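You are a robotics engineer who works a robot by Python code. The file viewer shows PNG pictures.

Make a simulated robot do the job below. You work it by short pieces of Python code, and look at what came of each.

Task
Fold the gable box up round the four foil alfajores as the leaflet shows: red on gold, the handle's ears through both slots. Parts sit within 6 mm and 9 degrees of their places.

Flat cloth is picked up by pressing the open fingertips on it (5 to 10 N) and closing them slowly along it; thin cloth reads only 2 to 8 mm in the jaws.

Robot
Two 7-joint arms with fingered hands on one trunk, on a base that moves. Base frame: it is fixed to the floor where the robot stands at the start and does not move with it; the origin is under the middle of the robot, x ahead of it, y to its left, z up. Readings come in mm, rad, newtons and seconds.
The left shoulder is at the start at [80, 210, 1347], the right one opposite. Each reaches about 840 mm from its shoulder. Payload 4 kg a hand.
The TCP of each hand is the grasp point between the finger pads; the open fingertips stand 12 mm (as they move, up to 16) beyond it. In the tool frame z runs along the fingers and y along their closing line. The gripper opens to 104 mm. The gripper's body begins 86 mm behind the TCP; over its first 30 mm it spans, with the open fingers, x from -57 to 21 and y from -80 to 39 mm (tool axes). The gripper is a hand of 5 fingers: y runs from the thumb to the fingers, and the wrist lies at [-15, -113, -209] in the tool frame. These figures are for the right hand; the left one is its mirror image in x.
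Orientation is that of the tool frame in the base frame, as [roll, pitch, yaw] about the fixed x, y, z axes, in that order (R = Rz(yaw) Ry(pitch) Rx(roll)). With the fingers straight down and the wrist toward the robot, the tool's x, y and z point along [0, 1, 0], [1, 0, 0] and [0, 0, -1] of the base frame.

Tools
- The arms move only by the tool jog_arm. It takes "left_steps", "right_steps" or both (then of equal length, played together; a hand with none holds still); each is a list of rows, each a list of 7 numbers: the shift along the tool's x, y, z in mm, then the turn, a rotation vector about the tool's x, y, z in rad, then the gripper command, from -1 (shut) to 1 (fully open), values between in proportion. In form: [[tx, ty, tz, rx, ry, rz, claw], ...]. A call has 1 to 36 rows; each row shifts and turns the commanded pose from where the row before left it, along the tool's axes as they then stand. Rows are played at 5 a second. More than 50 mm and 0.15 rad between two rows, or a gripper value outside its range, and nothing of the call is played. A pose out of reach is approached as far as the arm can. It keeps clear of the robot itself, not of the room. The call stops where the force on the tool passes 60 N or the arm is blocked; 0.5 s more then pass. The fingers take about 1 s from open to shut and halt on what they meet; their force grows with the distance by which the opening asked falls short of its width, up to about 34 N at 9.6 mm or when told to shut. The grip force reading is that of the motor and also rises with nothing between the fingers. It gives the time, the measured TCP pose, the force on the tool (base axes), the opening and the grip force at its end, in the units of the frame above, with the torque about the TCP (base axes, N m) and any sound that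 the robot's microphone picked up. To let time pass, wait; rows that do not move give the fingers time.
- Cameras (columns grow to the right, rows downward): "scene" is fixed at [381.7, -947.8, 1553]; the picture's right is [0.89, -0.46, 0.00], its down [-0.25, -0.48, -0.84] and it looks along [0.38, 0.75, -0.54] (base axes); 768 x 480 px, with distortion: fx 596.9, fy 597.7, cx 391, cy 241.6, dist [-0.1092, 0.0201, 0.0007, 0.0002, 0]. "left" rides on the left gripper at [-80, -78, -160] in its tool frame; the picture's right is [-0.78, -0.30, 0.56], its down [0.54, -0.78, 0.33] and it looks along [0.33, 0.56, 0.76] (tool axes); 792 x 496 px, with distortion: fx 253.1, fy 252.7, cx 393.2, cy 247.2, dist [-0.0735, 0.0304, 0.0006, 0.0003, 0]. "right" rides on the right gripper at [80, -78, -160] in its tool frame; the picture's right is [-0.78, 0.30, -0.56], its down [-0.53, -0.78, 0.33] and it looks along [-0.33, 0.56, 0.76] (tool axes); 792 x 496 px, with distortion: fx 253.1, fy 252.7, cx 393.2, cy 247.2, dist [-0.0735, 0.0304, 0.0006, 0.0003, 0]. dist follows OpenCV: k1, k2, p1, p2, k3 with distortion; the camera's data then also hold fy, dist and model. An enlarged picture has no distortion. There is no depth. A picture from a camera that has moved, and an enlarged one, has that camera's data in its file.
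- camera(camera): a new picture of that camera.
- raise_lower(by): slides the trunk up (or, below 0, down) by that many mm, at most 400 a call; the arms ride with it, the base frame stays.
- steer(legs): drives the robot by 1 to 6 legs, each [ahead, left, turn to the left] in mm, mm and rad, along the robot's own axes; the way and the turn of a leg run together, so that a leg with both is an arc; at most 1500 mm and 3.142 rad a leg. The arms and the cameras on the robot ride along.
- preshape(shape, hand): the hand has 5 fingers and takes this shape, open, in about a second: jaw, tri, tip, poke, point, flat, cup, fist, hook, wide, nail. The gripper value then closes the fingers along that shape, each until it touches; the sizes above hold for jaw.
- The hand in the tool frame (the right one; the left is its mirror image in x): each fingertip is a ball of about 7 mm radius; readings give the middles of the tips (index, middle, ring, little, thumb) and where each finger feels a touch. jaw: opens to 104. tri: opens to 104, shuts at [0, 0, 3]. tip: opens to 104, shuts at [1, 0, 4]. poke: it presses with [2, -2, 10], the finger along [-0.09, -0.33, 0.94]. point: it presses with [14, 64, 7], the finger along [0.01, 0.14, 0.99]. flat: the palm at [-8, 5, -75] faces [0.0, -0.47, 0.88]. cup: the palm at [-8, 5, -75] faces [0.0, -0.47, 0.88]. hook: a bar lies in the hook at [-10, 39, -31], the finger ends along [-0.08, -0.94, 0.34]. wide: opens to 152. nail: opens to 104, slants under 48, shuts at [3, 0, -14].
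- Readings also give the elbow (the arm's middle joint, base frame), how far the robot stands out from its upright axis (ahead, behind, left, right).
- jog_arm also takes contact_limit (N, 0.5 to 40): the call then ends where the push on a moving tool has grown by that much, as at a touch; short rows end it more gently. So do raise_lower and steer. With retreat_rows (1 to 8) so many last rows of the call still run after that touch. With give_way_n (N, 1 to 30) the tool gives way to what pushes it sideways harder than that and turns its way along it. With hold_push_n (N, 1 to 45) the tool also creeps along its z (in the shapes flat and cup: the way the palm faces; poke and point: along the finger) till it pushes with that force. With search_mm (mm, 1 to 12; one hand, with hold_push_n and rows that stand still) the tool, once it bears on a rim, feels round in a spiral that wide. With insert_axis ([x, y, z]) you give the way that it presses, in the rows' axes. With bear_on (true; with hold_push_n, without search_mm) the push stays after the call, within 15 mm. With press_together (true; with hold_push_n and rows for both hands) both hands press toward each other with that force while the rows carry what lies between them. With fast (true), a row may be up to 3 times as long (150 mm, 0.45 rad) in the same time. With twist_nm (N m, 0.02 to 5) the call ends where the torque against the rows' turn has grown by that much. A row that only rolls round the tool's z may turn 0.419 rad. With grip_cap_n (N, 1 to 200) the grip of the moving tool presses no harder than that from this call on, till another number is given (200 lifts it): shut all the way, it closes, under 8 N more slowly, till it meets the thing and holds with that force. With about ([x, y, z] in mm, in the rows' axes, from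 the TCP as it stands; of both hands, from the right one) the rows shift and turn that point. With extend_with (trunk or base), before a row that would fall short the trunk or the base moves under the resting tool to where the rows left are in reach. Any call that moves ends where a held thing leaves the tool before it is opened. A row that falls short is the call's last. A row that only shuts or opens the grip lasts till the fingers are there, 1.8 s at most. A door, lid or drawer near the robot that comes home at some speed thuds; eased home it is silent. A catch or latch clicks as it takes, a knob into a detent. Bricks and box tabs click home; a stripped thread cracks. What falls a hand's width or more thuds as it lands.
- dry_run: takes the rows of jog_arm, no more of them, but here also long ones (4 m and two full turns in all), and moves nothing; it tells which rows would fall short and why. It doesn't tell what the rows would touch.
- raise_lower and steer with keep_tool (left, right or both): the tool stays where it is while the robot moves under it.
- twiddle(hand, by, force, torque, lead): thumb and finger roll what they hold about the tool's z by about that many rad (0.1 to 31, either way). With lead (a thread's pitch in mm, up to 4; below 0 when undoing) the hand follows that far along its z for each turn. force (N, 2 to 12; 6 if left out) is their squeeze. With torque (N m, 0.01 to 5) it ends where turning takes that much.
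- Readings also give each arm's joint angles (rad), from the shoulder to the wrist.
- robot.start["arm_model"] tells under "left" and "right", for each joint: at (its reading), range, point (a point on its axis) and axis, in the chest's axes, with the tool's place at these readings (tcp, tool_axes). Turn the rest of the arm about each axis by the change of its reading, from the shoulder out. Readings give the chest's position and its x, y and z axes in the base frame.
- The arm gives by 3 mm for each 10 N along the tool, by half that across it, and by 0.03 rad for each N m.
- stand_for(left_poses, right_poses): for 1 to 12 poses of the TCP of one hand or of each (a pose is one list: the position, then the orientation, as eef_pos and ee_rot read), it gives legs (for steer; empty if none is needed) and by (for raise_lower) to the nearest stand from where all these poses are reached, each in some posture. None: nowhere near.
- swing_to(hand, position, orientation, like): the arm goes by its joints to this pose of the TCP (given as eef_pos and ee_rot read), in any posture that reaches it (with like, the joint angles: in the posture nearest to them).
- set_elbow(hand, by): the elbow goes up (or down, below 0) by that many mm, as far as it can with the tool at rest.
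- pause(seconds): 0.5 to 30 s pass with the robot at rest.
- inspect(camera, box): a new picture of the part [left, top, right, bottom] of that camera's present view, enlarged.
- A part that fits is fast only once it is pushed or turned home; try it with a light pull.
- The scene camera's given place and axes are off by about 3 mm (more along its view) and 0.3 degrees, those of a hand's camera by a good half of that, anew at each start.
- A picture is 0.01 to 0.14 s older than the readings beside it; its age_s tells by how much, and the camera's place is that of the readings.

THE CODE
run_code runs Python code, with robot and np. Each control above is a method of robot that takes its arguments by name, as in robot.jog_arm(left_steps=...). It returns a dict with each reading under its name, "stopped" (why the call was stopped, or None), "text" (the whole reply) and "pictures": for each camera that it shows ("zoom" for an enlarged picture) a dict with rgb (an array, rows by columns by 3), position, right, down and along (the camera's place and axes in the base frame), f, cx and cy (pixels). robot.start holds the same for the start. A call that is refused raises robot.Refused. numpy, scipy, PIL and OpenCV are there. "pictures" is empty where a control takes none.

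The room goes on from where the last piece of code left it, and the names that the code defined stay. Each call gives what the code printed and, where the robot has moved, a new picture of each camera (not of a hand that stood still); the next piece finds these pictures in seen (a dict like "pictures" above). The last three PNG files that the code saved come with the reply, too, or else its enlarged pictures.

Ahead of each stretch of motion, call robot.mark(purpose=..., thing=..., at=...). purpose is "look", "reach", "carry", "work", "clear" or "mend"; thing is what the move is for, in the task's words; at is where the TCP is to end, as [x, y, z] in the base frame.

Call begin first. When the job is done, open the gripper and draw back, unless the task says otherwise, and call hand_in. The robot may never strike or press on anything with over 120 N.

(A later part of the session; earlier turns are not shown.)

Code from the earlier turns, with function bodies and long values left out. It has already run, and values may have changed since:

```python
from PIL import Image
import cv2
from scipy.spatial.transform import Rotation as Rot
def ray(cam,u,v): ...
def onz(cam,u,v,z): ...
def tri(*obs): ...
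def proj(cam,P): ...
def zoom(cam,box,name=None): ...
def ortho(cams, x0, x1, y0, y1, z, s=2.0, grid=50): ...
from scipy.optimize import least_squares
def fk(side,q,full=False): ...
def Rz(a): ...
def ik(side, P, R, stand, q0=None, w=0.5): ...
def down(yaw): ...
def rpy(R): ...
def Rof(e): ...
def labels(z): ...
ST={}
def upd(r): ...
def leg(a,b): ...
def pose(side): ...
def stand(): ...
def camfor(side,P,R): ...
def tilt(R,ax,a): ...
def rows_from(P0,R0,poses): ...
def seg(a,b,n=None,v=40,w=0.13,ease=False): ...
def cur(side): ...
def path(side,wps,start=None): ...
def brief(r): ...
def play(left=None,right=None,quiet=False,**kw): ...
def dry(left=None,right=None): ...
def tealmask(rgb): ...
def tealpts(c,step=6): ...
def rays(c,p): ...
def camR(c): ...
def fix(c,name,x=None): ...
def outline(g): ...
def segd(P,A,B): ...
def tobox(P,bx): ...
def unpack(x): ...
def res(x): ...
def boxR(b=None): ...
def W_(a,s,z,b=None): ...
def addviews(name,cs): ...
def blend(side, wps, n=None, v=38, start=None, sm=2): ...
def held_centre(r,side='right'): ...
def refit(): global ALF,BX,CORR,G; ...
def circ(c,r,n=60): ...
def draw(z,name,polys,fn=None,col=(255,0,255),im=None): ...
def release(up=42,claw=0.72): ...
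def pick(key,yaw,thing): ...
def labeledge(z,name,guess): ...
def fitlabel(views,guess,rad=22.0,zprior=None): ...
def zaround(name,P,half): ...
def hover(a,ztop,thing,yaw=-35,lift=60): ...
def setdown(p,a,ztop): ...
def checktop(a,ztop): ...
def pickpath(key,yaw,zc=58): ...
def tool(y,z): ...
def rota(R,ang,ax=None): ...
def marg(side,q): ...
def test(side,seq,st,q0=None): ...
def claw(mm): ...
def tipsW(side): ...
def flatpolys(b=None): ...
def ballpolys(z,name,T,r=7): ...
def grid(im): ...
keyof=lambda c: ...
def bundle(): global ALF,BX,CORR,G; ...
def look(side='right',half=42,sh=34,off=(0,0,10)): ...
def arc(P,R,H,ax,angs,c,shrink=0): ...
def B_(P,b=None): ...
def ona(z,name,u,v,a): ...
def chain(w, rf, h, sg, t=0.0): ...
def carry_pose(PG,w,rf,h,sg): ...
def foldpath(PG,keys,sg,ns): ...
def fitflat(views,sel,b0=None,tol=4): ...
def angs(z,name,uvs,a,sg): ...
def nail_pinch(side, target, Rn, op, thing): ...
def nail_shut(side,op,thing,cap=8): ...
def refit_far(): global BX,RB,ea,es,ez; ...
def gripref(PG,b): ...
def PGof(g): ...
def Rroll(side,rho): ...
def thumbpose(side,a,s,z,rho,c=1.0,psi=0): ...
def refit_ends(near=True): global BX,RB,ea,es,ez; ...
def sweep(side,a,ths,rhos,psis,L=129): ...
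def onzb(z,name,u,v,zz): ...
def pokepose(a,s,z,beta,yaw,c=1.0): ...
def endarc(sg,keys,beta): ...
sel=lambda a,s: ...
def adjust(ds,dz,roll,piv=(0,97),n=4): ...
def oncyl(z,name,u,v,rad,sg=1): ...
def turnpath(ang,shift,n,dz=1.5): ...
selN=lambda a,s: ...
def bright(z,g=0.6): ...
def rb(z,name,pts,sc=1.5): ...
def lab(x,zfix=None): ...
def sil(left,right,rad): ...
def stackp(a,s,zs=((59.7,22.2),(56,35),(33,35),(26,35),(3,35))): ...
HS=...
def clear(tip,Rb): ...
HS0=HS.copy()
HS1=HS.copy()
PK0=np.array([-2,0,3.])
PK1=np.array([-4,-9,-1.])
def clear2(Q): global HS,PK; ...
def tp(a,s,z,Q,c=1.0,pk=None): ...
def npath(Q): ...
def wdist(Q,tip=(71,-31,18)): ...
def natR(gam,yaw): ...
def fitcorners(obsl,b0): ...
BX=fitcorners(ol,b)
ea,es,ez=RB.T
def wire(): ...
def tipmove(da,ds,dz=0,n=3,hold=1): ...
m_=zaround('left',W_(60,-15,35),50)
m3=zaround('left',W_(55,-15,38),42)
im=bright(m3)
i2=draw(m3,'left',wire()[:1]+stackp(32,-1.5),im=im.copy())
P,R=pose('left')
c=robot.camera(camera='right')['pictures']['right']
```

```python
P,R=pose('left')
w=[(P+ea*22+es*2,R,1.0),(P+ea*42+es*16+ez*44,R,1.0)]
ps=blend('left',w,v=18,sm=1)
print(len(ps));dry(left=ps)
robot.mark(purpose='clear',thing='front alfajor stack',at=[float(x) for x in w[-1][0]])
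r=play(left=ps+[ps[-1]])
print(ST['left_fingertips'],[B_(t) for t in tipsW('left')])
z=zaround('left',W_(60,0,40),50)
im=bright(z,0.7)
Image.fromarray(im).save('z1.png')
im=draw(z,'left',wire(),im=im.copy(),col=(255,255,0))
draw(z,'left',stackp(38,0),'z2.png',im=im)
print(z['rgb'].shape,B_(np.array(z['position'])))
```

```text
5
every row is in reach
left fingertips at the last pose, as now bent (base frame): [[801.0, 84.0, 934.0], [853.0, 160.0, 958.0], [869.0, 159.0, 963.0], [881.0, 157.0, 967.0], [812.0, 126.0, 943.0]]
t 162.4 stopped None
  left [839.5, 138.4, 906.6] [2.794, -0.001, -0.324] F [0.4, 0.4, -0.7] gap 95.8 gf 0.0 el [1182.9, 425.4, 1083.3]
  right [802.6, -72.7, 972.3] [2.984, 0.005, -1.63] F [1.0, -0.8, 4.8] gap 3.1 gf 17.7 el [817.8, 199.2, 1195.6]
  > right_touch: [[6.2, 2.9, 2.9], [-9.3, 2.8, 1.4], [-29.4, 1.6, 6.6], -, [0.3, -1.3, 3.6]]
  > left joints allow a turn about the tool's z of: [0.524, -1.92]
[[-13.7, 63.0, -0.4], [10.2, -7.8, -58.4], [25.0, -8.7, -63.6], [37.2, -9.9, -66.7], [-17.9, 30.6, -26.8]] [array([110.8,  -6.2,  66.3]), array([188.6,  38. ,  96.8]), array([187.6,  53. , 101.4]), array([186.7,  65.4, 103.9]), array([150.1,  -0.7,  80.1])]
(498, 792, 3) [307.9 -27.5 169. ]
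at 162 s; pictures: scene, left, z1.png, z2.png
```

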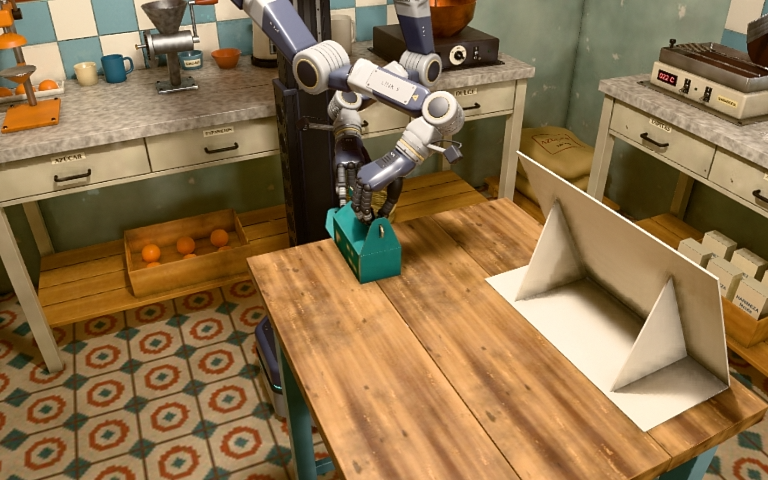

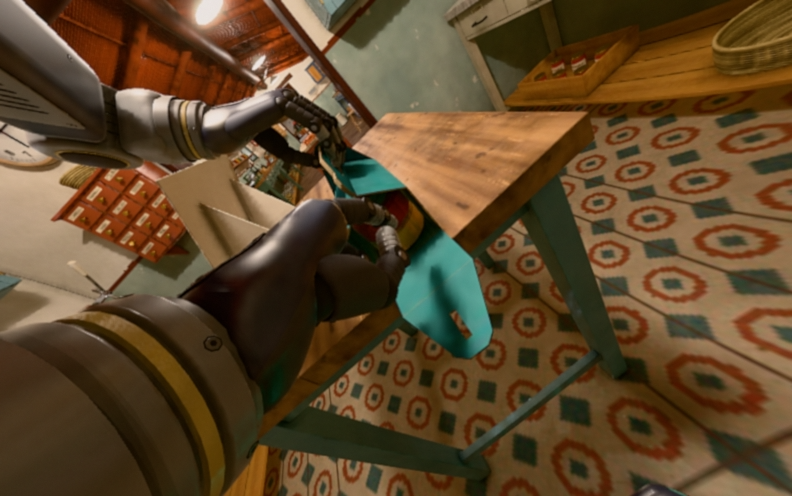

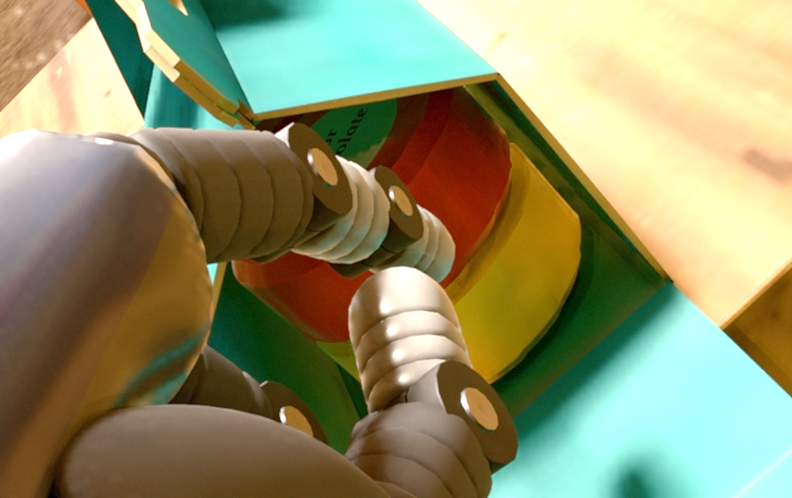

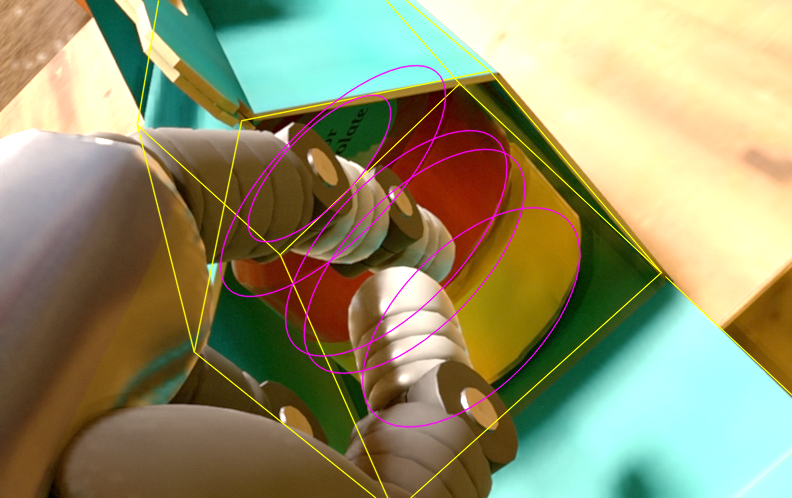

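```python
zL=z
z2=zoom('left',[385,175,449,215]);z3=zoom('left',[385,210,457,255])
def big(z,fn,polys=None,g=0.6,k=1.5,gain=2.2):
    im=(255*np.clip(z['rgb']/255.*gain,0,1)**g).astype(np.uint8)
    if polys: im=draw(z,'left',polys,im=np.ascontiguousarray(im))
    Image.fromarray(im).resize((int(im.shape[1]*k),int(im.shape[0]*k)),Image.LANCZOS).save(fn)
zz=zaround('left',W_(62,-20,30),34)
big(zz,'z1.png')
zs=zaround('scene',W_(0,0,50),48)
im=draw(zs,'scene',wire());Image.fromarray(im).resize((1188,747),Image.LANCZOS).save('z2.png')
zw=zaround('left',W_(120,0,10),110)
big(zw,'z3.png',wire(),g=0.9,gain=1.1)
```

```text
at 162 s; pictures: z1.png, z2.png, z3.png
```

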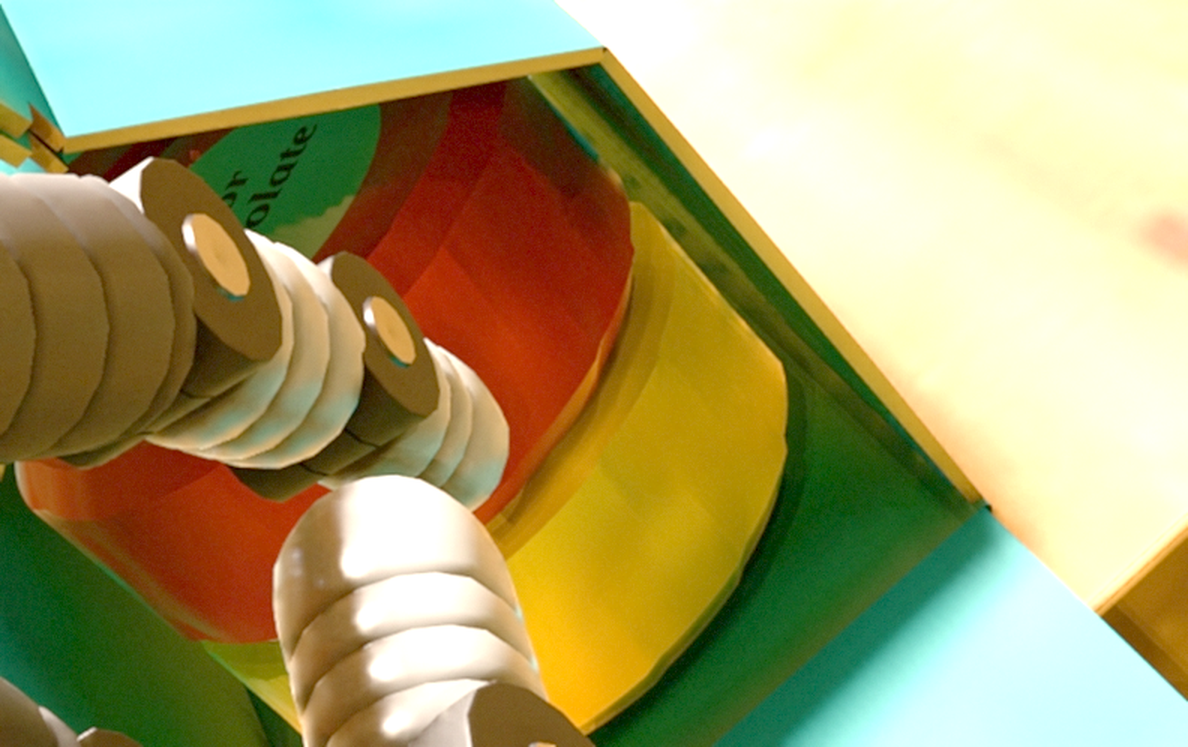

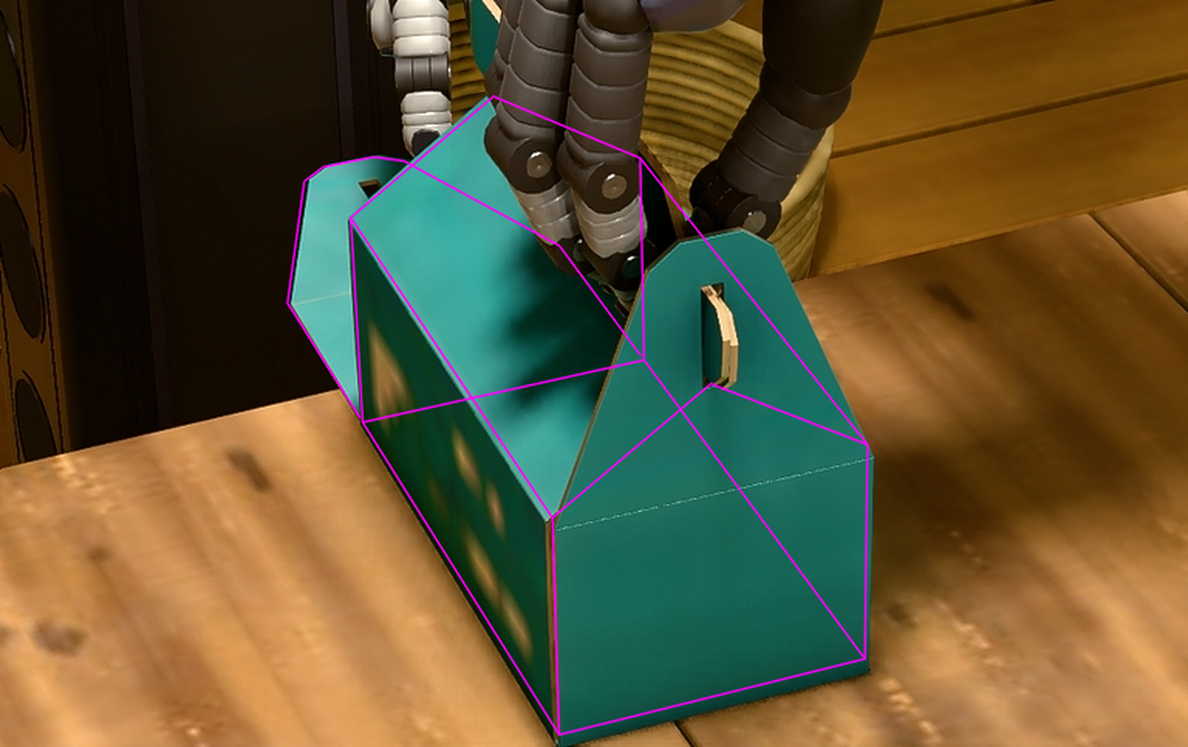

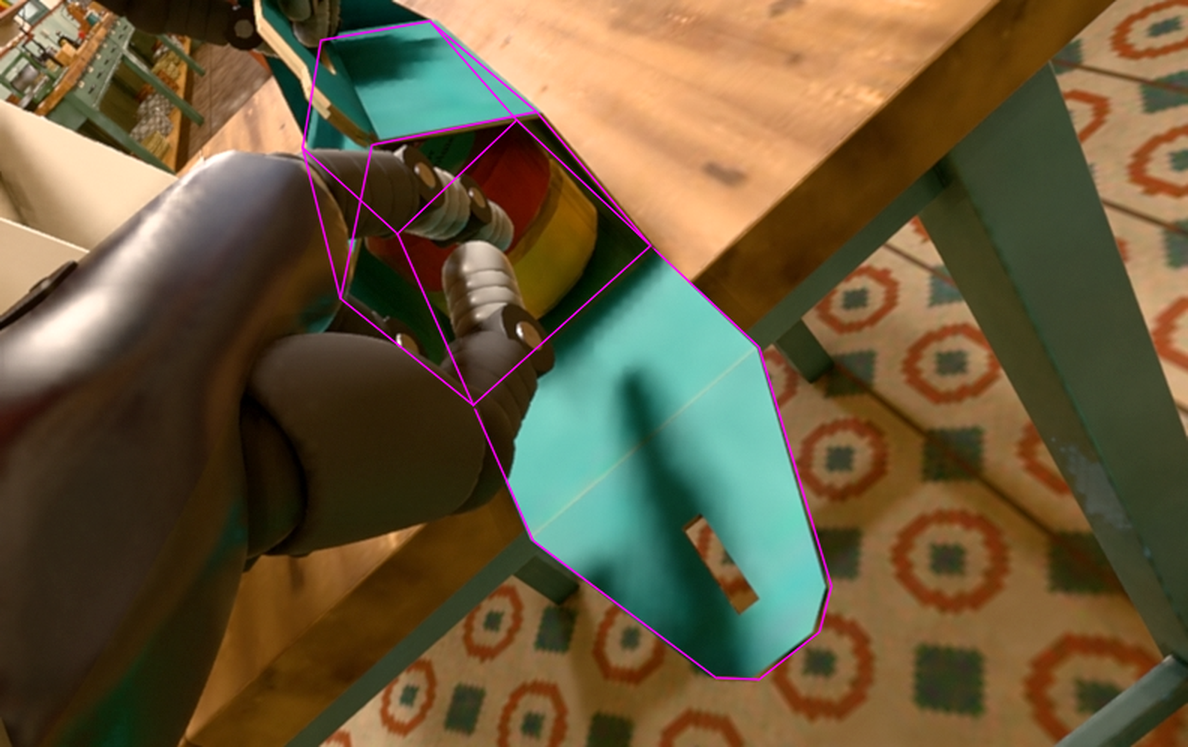

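```python
def onp(z,pts,zz_):
    o,d=rb(z,'left',pts);return o+d*((zz_-o[2])/d[:,2])[:,None]
def cfit(P,r=None):
    s=least_squares(lambda x:np.linalg.norm(P[:,:2]-x[:2],axis=1)-(x[2] if r is None else r),[35,0,30.]);return s.x,np.abs(s.fun).max()
lab=[(380,107),(379,140),(361,190),(336,230),(316,257),(192,160),(232,129)]
print('label',cfit(onp(zz,lab,59.7),22.2),cfit(onp(zz,lab,59.7)))
gb=[(787,400),(784,450),(770,520),(740,580),(700,630),(650,690),(592,729)]
rbm=[(633,250),(628,300),(602,368),(560,432),(521,490),(492,519),(205,640),(270,640)]
for zb in(0,2,3,4,5): print('gold rim z',zb,cfit(onp(zz,gb,zb),35),cfit(onp(zz,gb,zb)),' red',cfit(onp(zz,rbm,30+zb),35),cfit(onp(zz,rbm,30+zb)))
def sil(p1,p2):
    o,d=rb(zz,'left',p1+p2);n1=len(p1)
    def f(x):
        dd=d[:,:2]/np.linalg.norm(d[:,:2],axis=1)[:,None];v=x[:2]-o[:2];return np.abs(dd[:,0]*v[1]-dd[:,1]*v[0])-35
    s=least_squares(f,[35,0.]);return s.x,s.fun
print('red sil',sil([(545,100),(600,165)],[(70,545),(150,605)]))
print('gold sil',sil([(660,228),(760,342)],[(230,670),(280,715)]))
print('corner',onp(zz,[(988,507)],0),'crease',onp(zz,[(985,512),(850,625),(720,742)],0))
big(zz,'z1.png',stackp(34,-1))
```

```text
label (array([37.6, -2.3, 30. ]), np.float64(0.3100342745594631)) (array([37.6, -2. , 22.4]), np.float64(0.18871140630825067))
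gold rim z 0 (array([31., -2., 30.]), np.float64(0.6830139957498105)) (array([32.7, -3. , 33.3]), np.float64(0.6513547149943406))  red (array([32.6, -2.5, 30. ]), np.float64(1.0856466146286436)) (array([35.1, -2.4, 33.1]), np.float64(0.8014941547143266))
gold rim z 2 (array([34., -2., 30.]), np.float64(0.7426759502798603)) (array([36. , -3.2, 32.9]), np.float64(0.6435951833235549))  red (array([36. , -2.9, 30. ]), np.float64(1.2679709881340457)) (array([39.1, -2.8, 32.6]), np.float64(0.7898686021240664))
gold rim z 3 (array([35.4, -2.1, 30. ]), np.float64(0.7717848435309662)) (array([37.6, -3.4, 32.7]), np.float64(0.6397153617424323))  red (array([37.6, -3.1, 30. ]), np.float64(1.3856694674700165)) (array([41. , -2.9, 32.3]), np.float64(0.7840557380308475))
gold rim z 4 (array([36.9, -2.1, 30. ]), np.float64(0.8003493408382383)) (array([39.3, -3.5, 32.5]), np.float64(0.6358356515900354))  red (array([39.3, -3.3, 30. ]), np.float64(1.5010520778440295)) (array([43. , -3.1, 32.1]), np.float64(0.7782431509550065))
gold rim z 5 (array([38.3, -2.1, 30. ]), np.float64(0.8284826156341154)) (array([40.9, -3.7, 32.3]), np.float64(0.6319558688806097))  red (array([41. , -3.5, 30. ]), np.float64(1.6139058555254664)) (array([45. , -3.3, 31.9]), np.float64(0.7724303929377605))
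red sil (array([33.8, -2.3]), array([ 0.1, -0.1,  0.4, -0.4]))
gold sil (array([32.2, -2.6]), array([-0. ,  0. , -0.1,  0.1]))
corner [[ 82.8 -41.9   0. ]] crease [[ 83.  -41.3   0. ]
 [ 82.  -23.7   0. ]
 [ 82.1  -5.8   0. ]]
at 162 s; pictures: z1.png
```

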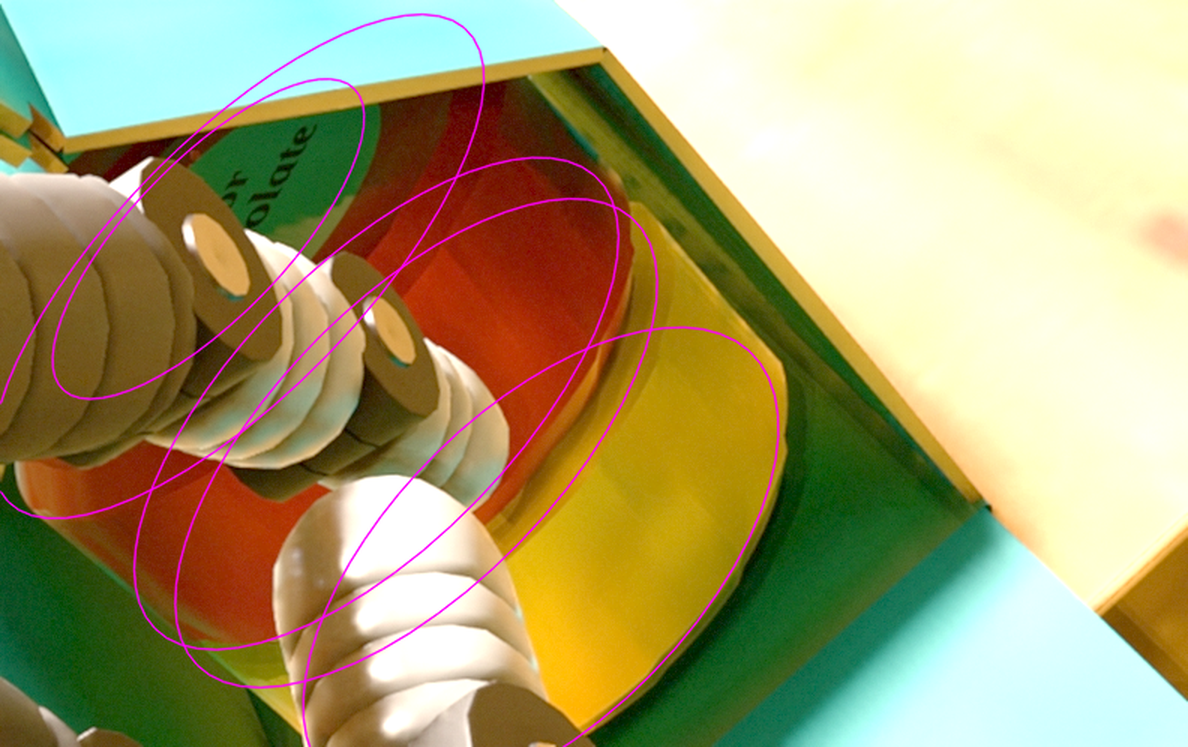

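```python
zc=zaround('left',W_(80,-41,3),9)
big(zc,'z1.png',g=0.7,gain=1.5)
pl=[[W_(60,-41.7,0),W_(100,-41.7,0)],[W_(80,-41.7,0),W_(80,-20,0)],[W_(77.7,-41.7,0),W_(77.7,-41.7,30)]]
big(zc,'z2.png',pl,g=0.7,gain=1.5)
zc2=zaround('left',W_(146,-41,0),12)
pl=[[W_(120,-41.7,0),W_(146,-41.7,0),W_(211,-15.8,0)],[W_(146,-41.7,0),W_(146,0,0)]]
big(zc2,'z3.png',pl,g=1,gain=1)
```

```text
at 162 s; pictures: z1.png, z2.png, z3.png
```

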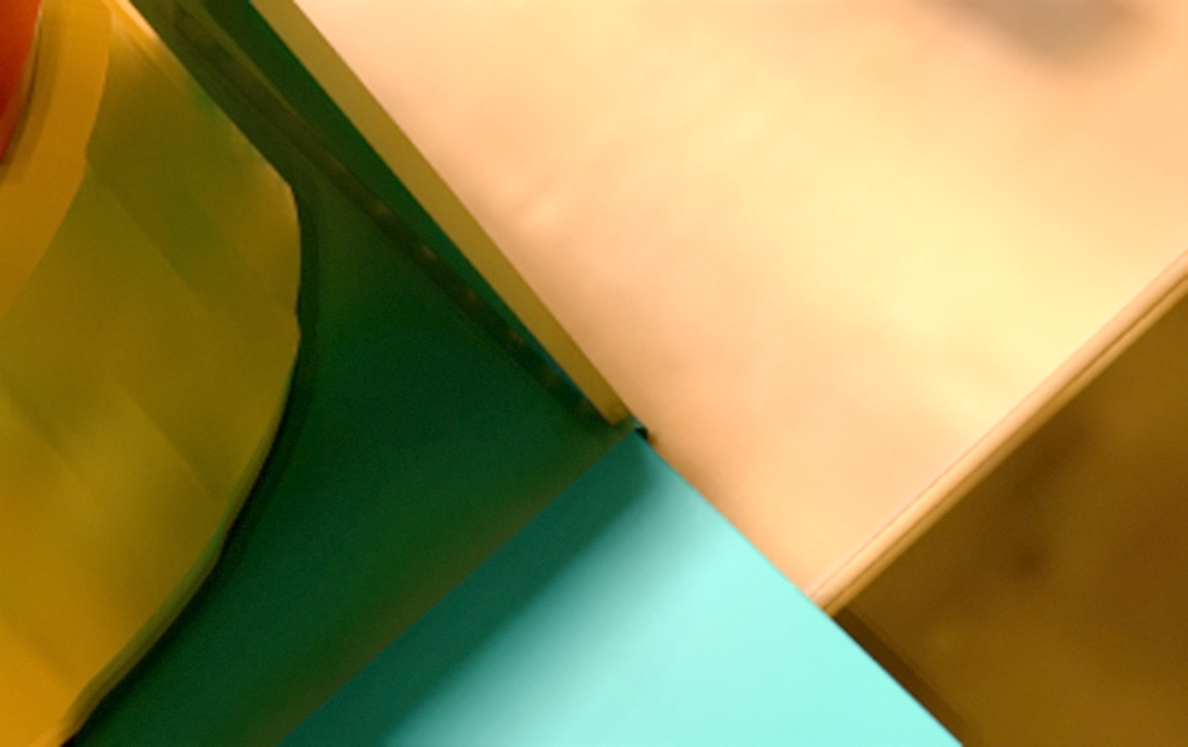

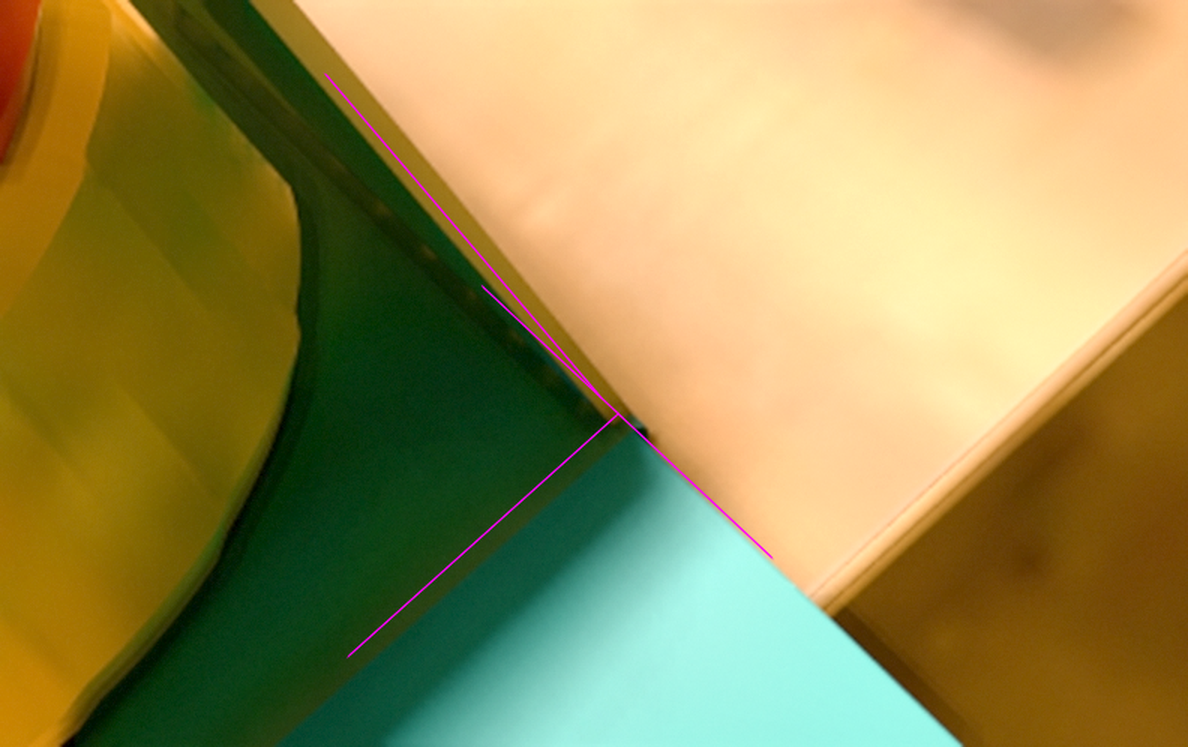

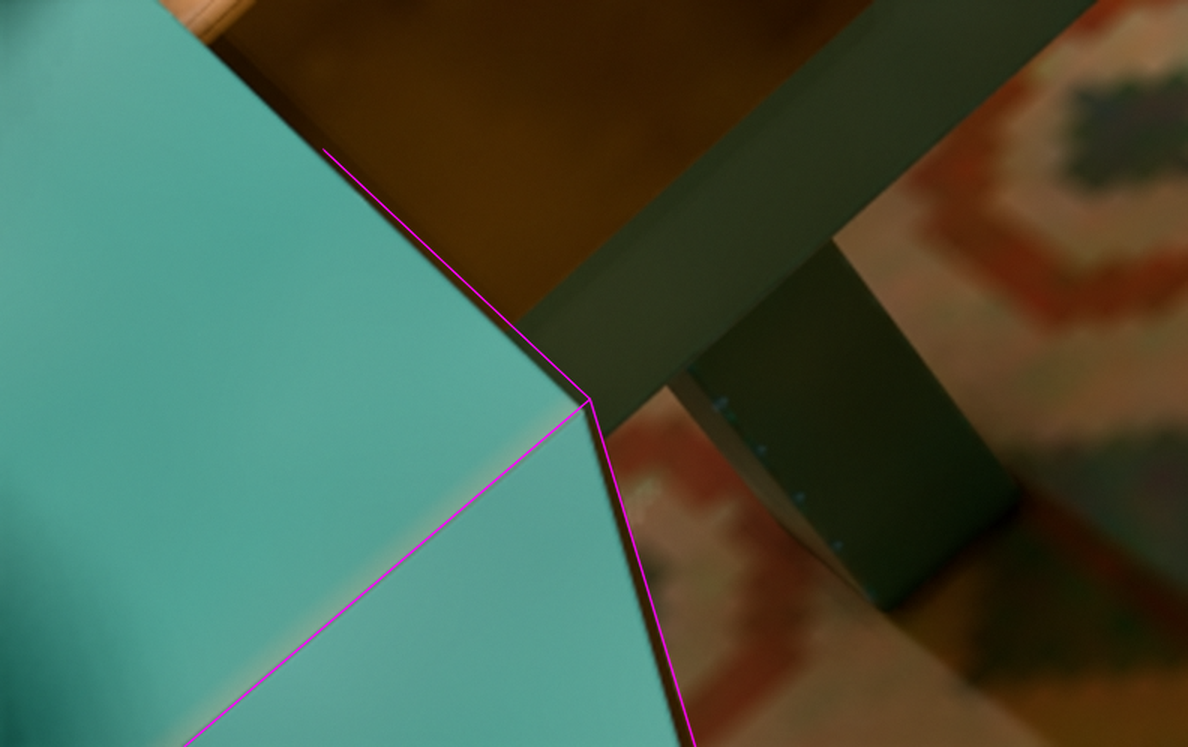

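```python
print('roof pts',onp(zz,[(603,56)],64.85),onp(zz,[(64,143)],93.5))
P,R=pose('right')
for d in(15,25,35):
    print('right follow',d);dry(right=path('right',[(P-ea*d,R,-0.5)]))
for beta in(60,70):
    st=pokepose(187,-48,92,beta,0)
    ps=blend('left',[st]);P1,R1,_=st
    ps+=[(P1-ea*36,R1,1.0),(P1-ea*72,R1,1.0)]
    print('beta',beta,len(ps),'cam',B_(P1+R1@np.array([-80,-78,-160])),'wrist',B_(P1+R1@np.array([15,-113,-209])));dry(left=ps)
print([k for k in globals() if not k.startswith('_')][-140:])
```

```text
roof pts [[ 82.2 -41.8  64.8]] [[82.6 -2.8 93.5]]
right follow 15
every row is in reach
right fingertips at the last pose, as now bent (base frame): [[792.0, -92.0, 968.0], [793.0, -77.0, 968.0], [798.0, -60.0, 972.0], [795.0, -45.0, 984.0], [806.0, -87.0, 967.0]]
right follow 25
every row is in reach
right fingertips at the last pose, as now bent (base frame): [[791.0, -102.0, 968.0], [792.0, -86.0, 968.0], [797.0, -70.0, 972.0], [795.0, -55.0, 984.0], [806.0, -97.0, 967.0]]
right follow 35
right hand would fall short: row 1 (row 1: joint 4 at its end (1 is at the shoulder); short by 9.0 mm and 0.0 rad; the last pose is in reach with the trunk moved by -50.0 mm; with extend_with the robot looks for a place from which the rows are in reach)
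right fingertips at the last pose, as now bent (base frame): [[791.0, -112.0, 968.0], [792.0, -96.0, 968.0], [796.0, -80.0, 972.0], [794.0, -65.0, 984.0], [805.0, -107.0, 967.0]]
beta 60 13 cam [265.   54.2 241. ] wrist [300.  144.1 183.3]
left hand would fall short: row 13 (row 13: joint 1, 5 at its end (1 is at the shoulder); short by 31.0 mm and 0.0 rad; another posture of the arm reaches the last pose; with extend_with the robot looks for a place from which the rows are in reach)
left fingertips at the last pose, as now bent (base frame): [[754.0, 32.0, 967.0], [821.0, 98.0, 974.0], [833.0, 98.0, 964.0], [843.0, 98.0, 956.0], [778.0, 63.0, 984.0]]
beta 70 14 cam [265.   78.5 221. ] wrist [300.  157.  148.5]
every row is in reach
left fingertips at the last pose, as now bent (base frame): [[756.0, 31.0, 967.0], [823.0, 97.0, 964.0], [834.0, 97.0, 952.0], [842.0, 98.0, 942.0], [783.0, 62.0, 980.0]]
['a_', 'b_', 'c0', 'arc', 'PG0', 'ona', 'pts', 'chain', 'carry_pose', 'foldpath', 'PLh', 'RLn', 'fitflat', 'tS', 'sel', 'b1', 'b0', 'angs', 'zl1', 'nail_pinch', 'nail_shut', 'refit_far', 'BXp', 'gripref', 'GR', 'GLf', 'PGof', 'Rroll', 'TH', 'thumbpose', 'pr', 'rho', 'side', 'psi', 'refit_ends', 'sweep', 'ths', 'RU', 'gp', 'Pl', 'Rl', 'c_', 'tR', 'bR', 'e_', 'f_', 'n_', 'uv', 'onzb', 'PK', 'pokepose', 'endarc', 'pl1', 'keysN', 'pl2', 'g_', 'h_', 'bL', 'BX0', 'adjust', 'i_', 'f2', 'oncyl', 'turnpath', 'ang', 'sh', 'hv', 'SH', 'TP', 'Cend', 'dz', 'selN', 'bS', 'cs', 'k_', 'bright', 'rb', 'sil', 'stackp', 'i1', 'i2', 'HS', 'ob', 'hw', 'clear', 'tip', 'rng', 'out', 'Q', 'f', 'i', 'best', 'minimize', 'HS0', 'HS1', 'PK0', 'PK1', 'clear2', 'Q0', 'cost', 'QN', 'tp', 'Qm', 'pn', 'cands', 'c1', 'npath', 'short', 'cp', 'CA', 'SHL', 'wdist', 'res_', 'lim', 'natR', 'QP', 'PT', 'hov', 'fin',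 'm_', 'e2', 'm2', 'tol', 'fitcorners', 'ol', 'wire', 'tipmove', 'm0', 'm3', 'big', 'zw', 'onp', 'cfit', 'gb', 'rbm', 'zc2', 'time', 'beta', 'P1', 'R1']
at 162 s; pictures: scene
```

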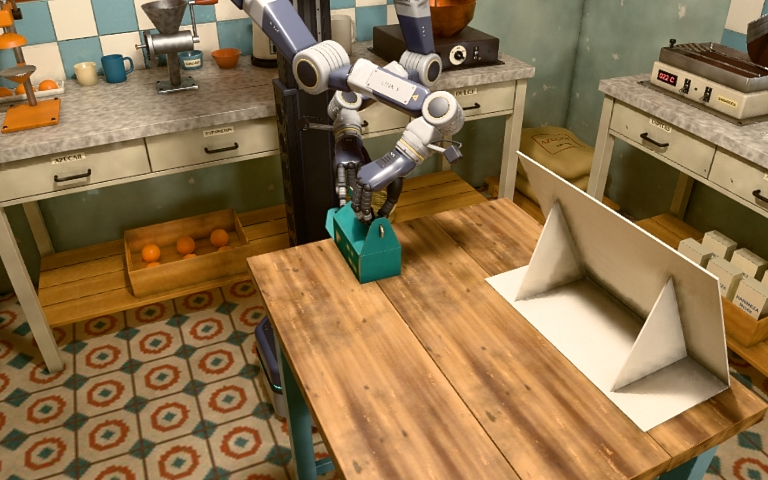

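```python
np.set_printoptions(linewidth=160)
print('HS',np.array(HS));print('HS0',np.array(HS0));print('HS1',np.array(HS1));print(PK0,PK1)
am=robot.start['arm_model']['left'];print(am.keys() if isinstance(am,dict) else type(am))
print(ST['left_joint angles'],ST['right_joint angles'])
try: print([j['range'] for j in am['joints']])
except Exception as e: print(am)
print(ST['chest position'],ST['stands out'],ST['trunk travel left (down, up)'])
```

```text
HS [[  -3.     3.    -6.     7.5]
 [  -3.7    7.   -15.     9. ]
 [  -4.5   14.   -25.     8. ]
 [  -5.    22.   -36.     9.5]
 [  -6.    26.   -58.     9. ]
 [  -8.    28.   -80.    11. ]
 [  11.    30.   -30.     9. ]
 [  10.     5.   -28.     8.5]
 [   9.    -3.   -47.     7. ]
 [  11.    30.   -55.     9. ]
 [  28.    27.   -35.     9. ]
 [  26.     2.   -36.     8.5]
 [  25.    -7.   -55.     7. ]
 [  43.    21.   -38.     9. ]
 [  40.    -2.   -44.     8. ]
 [  47.    20.   -75.    11. ]
 [  -6.    -3.   -41.     7. ]
 [ -12.   -22.   -45.     9. ]
 [ -13.   -33.   -60.    10. ]
 [ -12.   -42.   -78.    13. ]
 [  -5.   -40.  -110.    17. ]
 [  -8.    10.   -95.    15. ]
 [  15.    10.   -95.    15. ]
 [  42.    10.   -95.    15. ]
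 [  -8.   -20.  -125.    17. ]
 [  42.   -20.  -125.    17. ]
 [  15.   -45.  -140.    36. ]
 [  15.   -80.  -175.    38. ]
 [  15.  -113.  -209.    48. ]
 [ -80.   -78.  -160.    25. ]
 [ -45.   -75.  -160.    10. ]]
HS0 [[  -3.     3.    -6.     7.5]
 [  -3.7    7.   -15.     9. ]
 [  -4.5   14.   -25.     8. ]
 [  -5.    22.   -36.     9.5]
 [  -6.    26.   -58.     9. ]
 [  -8.    28.   -80.    11. ]
 [  11.    30.   -30.     9. ]
 [  10.     5.   -28.     8.5]
 [   9.    -3.   -47.     7. ]
 [  11.    30.   -55.     9. ]
 [  28.    27.   -35.     9. ]
 [  26.     2.   -36.     8.5]
 [  25.    -7.   -55.     7. ]
 [  43.    21.   -38.     9. ]
 [  40.    -2.   -44.     8. ]
 [  47.    20.   -75.    11. ]
 [  -6.    -3.   -41.     7. ]
 [ -12.   -22.   -45.     9. ]
 [ -13.   -33.   -60.    10. ]
 [ -12.   -42.   -78.    13. ]
 [  -5.   -40.  -110.    17. ]
 [  -8.    10.   -95.    15. ]
 [  15.    10.   -95.    15. ]
 [  42.    10.   -95.    15. ]
 [  -8.   -20.  -125.    17. ]
 [  42.   -20.  -125.    17. ]
 [  15.   -45.  -140.    36. ]
 [  15.   -80.  -175.    38. ]
 [  15.  -113.  -209.    48. ]
 [ -80.   -78.  -160.    25. ]
 [ -45.   -75.  -160.    10. ]]
HS1 [[  -4.    -4.    -9.     7.5]
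 [  -5.     2.   -17.     9. ]
 [  -5.    10.   -27.     8. ]
 [  -5.    19.   -38.     9.5]
 [  -6.    26.   -58.     9. ]
 [  -8.    28.   -80.    11. ]
 [  11.    30.   -30.     9. ]
 [  10.     5.   -28.     8.5]
 [   9.    -3.   -47.     7. ]
 [  11.    30.   -55.     9. ]
 [  28.    27.   -35.     9. ]
 [  26.     2.   -36.     8.5]
 [  25.    -7.   -55.     7. ]
 [  43.    21.   -38.     9. ]
 [  40.    -2.   -44.     8. ]
 [  47.    20.   -75.    11. ]
 [  -6.    -3.   -41.     7. ]
 [ -12.   -22.   -45.     9. ]
 [ -13.   -33.   -60.    10. ]
 [ -12.   -42.   -78.    13. ]
 [  -5.   -40.  -110.    17. ]
 [  -8.    10.   -95.    15. ]
 [  15.    10.   -95.    15. ]
 [  42.    10.   -95.    15. ]
 [  -8.   -20.  -125.    17. ]
 [  42.   -20.  -125.    17. ]
 [  15.   -45.  -140.    36. ]
 [  15.   -80.  -175.    38. ]
 [  15.  -113.  -209.    48. ]
 [ -80.   -78.  -160.    25. ]
 [ -45.   -75.  -160.    10. ]]
[-2.  0.  3.] [-4. -9. -1.]
dict_keys(['at', 'range', 'point', 'axis', 'slides', 'tcp', 'tool_axes'])
[-1.007, -0.173, -0.103, 1.607, 2.194, 0.885, -1.901] [-0.546, 0.986, 0.103, 0.408, -0.78, -1.805, 2.07]
{'at': [-0.21799, 0.72274, -0.10263, 1.75388, -0.12619, -1.85249, 0.2426], 'range': [[-1.8675, 1.8675], [-1.15192, 2.16421], [-2.56563, 2.56563], [0.03491, 2.56563], [-2.86234, 2.86234], [-2.00713, 2.00713], [-3.00197, 3.00197]], 'point': [[76.9, 210.9, 70.1], [77.0, 210.9, 0.1], [135.3, 197.9, -67.2], [257.2, 173.0, -237.6], [297.1, 154.7, -149.9], [414.4, 107.7, 10.2], [456.7, 107.7, -45.6]], 'axis': [[-0.0022, 0.0006, 1.0], [-0.2162, -0.9763, 0.0002], [-0.6475, 0.1435, 0.7485], [-0.2899, -0.9546, -0.0678], [-0.5751, 0.2304, -0.785], [-0.1914, -0.9708, -0.1447], [-0.6042, 0.0003, 0.7968]], 'slides': [False, False, False, False, False, False, False], 'tcp':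 [528.5, 92.6, -198.7], 'tool_axes': [[0.0, 1.0, -0.0004], [1.0, 0.0, 0.003], [0.003, -0.0004, -1.0]]}
[912.4, 478.7, 1376.7] [596.0, 270.0, 338.0, 298.0] [-753.0, 87.0]
at 162 s; pictures: none, as the robot has not moved
```

```python
KN=np.array([11,40,-42.])
def knock(a,s,z,beta,yaw):
    R=pokepose(0,0,0,beta,yaw)[1];return (W_(a,s,z)-R@KN,R,1.0)
for beta,yaw in((70,0),(75,0),(80,0),(70,8),(75,8)):
    st=knock(91+50,-1,108,beta,yaw);ps=blend('left',[st]);P1,R1,_=st
    ps+=[(P1-ea*38,R1,1.0),(P1-ea*76,R1,1.0)]+[(P1-ea*76-es*k,R1,1.0) for k in(15,30,45)]
    print('== beta',beta,yaw,len(ps)-3);r=robot.dry_run(left_steps=rows_from(*pose('left'),ps));print(r['text'].split('\n')[0][:260])
```

```text
== beta 70 0 14
every row is in reach
== beta 75 0 15
every row is in reach
== beta 80 0 16
every row is in reach
== beta 70 8 14
every row is in reach
== beta 75 8 15
every row is in reach
at 162 s; pictures: scene
```

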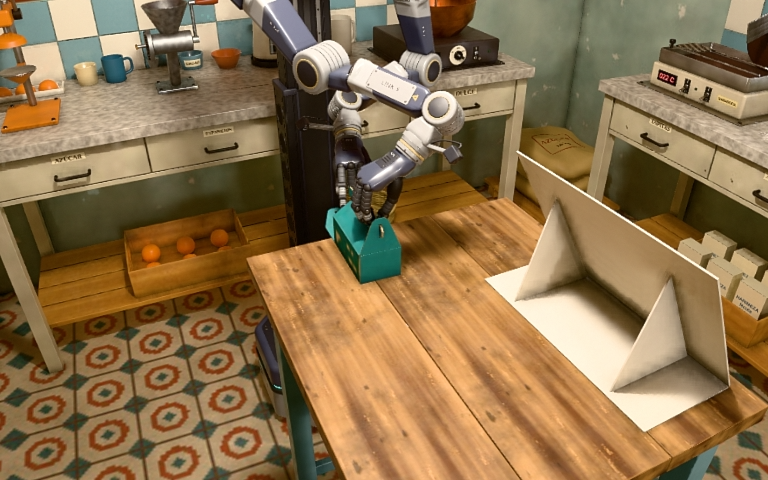

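```python
st=knock(91+50,-1,108,72,0);ps=blend('left',[st])
for p,R_,c_ in ps:
    print(B_(p+R_@np.array([-13.7,63,-0.4])).round(0),B_(p+R_@np.array([-12,57,-48])).round(0),B_(p+R_@np.array([-80,-78,-160])).round(0))
```

```text
[111.  -8.  70.] [131.   1. 113.] [306. -20. 178.]
[112. -11.  75.] [130.   2. 117.] [303. -14. 189.]
[112. -14.  80.] [129.   3. 121.] [300.  -6. 200.]
[113. -17.  84.] [128.   4. 125.] [296.   3. 210.]
[113. -21.  89.] [127.   5. 128.] [291.  13. 220.]
[114. -24.  94.] [126.   5. 130.] [286.  23. 227.]
[114. -28.  99.] [125.   5. 132.] [281.  34. 233.]
[115. -31. 103.] [125.   5. 133.] [277.  45. 237.]
[115. -35. 107.] [124.   4. 134.] [272.  55. 238.]
[116. -39. 111.] [124.   3. 134.] [268.  64. 238.]
[117. -42. 114.] [124.   1. 133.] [264.  72. 236.]
[117. -45. 116.] [124.  -1. 132.] [261.  78. 234.]
[118. -48. 119.] [124.  -2. 132.] [259.  83. 231.]
at 162 s; pictures: none, as the robot has not moved
```

```python
PRg,RRg=pose('right');BXk=BX.copy()
n=len(ps)
pr_=[(PRg,RRg,-1)]*(n-3)+[(PRg+ez*0.7,RRg,-0.8),(PRg+ez*1.5,RRg,-0.58),(PRg+ez*1.5,RRg,-0.58)]
robot.mark(purpose='mend',thing='front alfajor stack (knock the box so it slips outward)',at=[float(x) for x in st[0]])
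r=play(left=ps,right=pr_)
r=upd(robot.preshape(shape='poke',hand='left'));brief(r)
print(ST['left_fingertips'],ST['right_fingertips'],ST['left_joint angles'])
P,R=pose('left');print('knuckle',B_(P+R@KN))
zl=zaround('left',W_(95,0,100),60);Image.fromarray(zl['rgb']).save('z1.png')
zs=zaround('scene',W_(40,0,90),48)
im=draw(zs,'scene',wire());im=draw(zs,'scene',ballpolys(zs,'scene',[P+R@np.array(h[:3]) for h in HS[[6,9]]],9),im=im,col=(0,255,0));Image.fromarray(im).resize((1188,747),Image.LANCZOS).save('z2.png')
```

```text
t 165.4 stopped None
  left [771.1, 159.3, 968.0] [3.139, 1.26, -0.078] F [-0.5, -0.6, -0.1] gap 95.8 gf 0.0 el [1218.0, 431.4, 1098.4]
  right [802.7, -72.2, 970.9] [2.987, 0.012, -1.633] F [-0.2, 0.4, 0.3] gap 19.9 gf 0.0 el [813.1, 201.4, 1191.7]
  > left joints allow a turn about the tool's z of: [2.618, -0.349]
  > right joints allow a turn about the tool's z of: [0.175, -3.84]
t 167.0 stopped None
  left [771.1, 159.4, 968.1] [3.138, 1.26, -0.08] F [-0.4, 0.5, 0.6] gap 0.0 gf 0.1 el [1218.0, 431.4, 1098.4]
  right [802.8, -72.3, 971.1] [2.987, 0.012, -1.633] F [0.0, 0.3, -0.2] gap 22.2 gf 0.0 el [813.1, 201.4, 1191.7]
[[-0.7, 7.5, 4.8], [8.6, -3.0, -42.4], [24.6, -7.2, -52.3], [39.2, -9.2, -57.0], [-9.6, 1.4, -39.3]] [[5.5, 16.8, 3.9], [-11.1, 17.4, 4.4], [-27.0, 19.0, 0.2], [-42.6, 19.8, -11.5], [-0.9, -18.7, 1.7]] [-1.237, -0.298, 0.319, 1.524, 2.882, -0.089, -1.417]
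knuckle [140.4  -4.9 108.4]
at 167 s; pictures: scene, right, left, z1.png, z2.png
```

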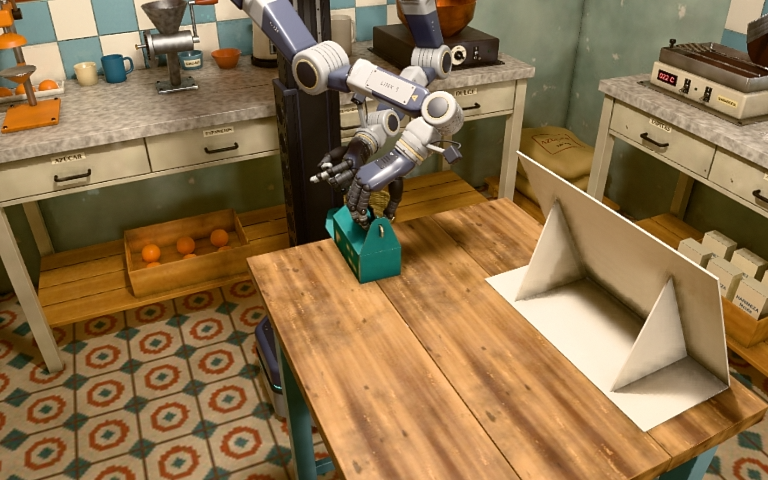

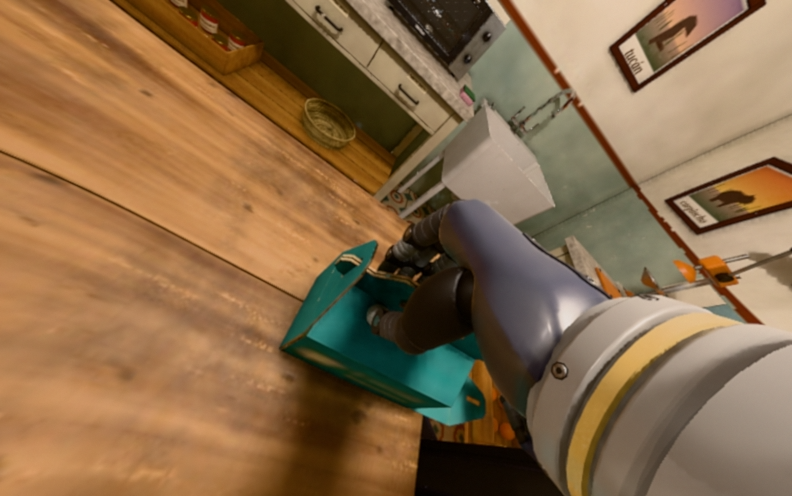

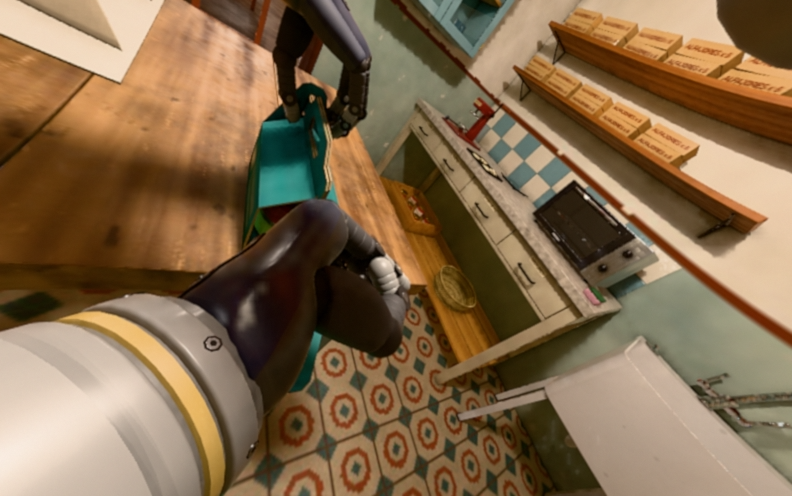

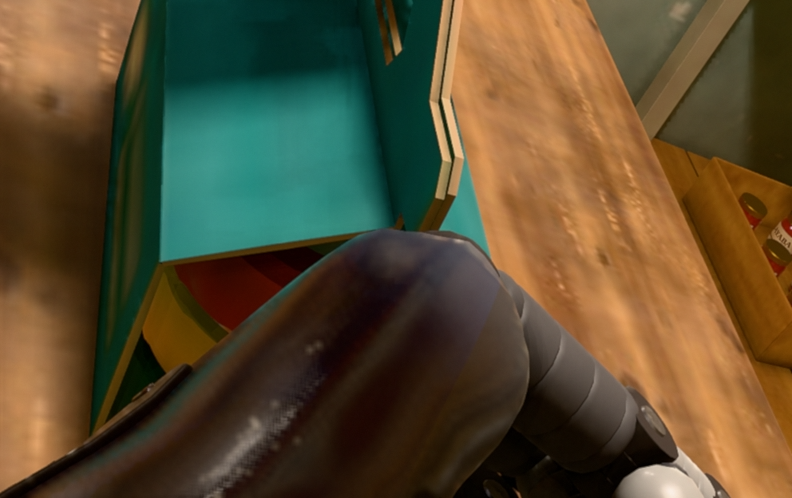

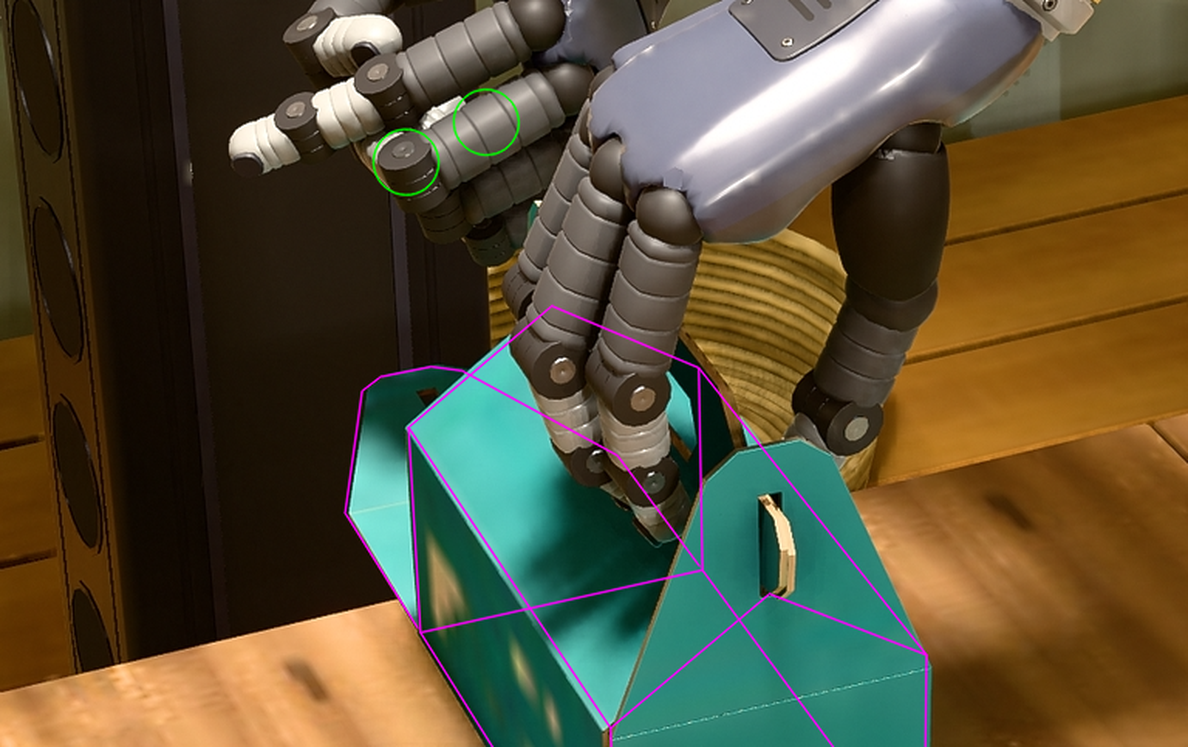

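```python
for uv in((447,162),(445,197),(439,100)): print(ona(zl,'left',*uv,91),ona(zl,'left',*uv,80))
P,R=pose('left');q=np.array(ST['left_joint angles']);sd=stand();print(sd)
p0,r0=fk('left',q)
Rb=Rz(sd[2])
def J(q):
    p,r=fk('left',q);M=np.zeros((6,7))
    for i in range(7):
        d=np.zeros(7);d[i]=1e-5;p2,r2=fk('left',q+d);M[:3,i]=(p2-p)/1e-5;M[3:,i]=200*Rot.from_matrix(r2@r.T).as_rotvec()/1e-5
    return M
qq=q.copy();v=np.r_[Rb.T@(-ea),0,0,0]
for k in range(8):
    Jm=J(qq);dq=np.linalg.pinv(Jm)@v*10;qq+=dq;print((dq*19).round(2),np.linalg.svd(Jm)[1][-1].round(1))
print(qq.round(3))
for k in(38,):
    ps=[(P-ea*k+es*1.5,R,1.0),(P-ea*2*k+es*2,R,1.0)];dry(left=ps)
```

```text
[ 91.    2.1 122.5] [ 80.   -3.  115.4]
[ 91.   -1.3 114.3] [ 80.   -6.5 106.7]
[ 91.    9.4 134.9] [ 80.    4.9 128.7]
(912.5, 478.7, -1.614, 1377.6)
[-2.   0.2  1.9 -0.3 -0.2  0.1  0.7] 24.5
[-2.1  0.2  2.1 -0.3 -0.2  0.1  0.7] 24.1
[-2.2  0.1  2.2 -0.3 -0.2  0.   0.7] 24.2
[-2.3  0.   2.2 -0.4 -0.2  0.   0.7] 25.0
[-2.3 -0.   2.2 -0.4 -0.1 -0.   0.6] 26.7
[-2.2 -0.1  2.1 -0.4 -0.1 -0.   0.6] 29.4
[-2.1 -0.2  2.  -0.4 -0.  -0.1  0.5] 33.3
[-2.  -0.2  1.9 -0.5  0.1 -0.1  0.4] 38.5
[-2.2 -0.3  1.2  1.4  2.8 -0.1 -1.2]
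every row is in reach
left fingertips at the last pose, as now bent (base frame): [[761.0, 77.0, 968.0], [810.0, 83.0, 973.0], [825.0, 86.0, 961.0], [834.0, 87.0, 949.0], [801.0, 80.0, 990.0]]
at 167 s; pictures: scene
```

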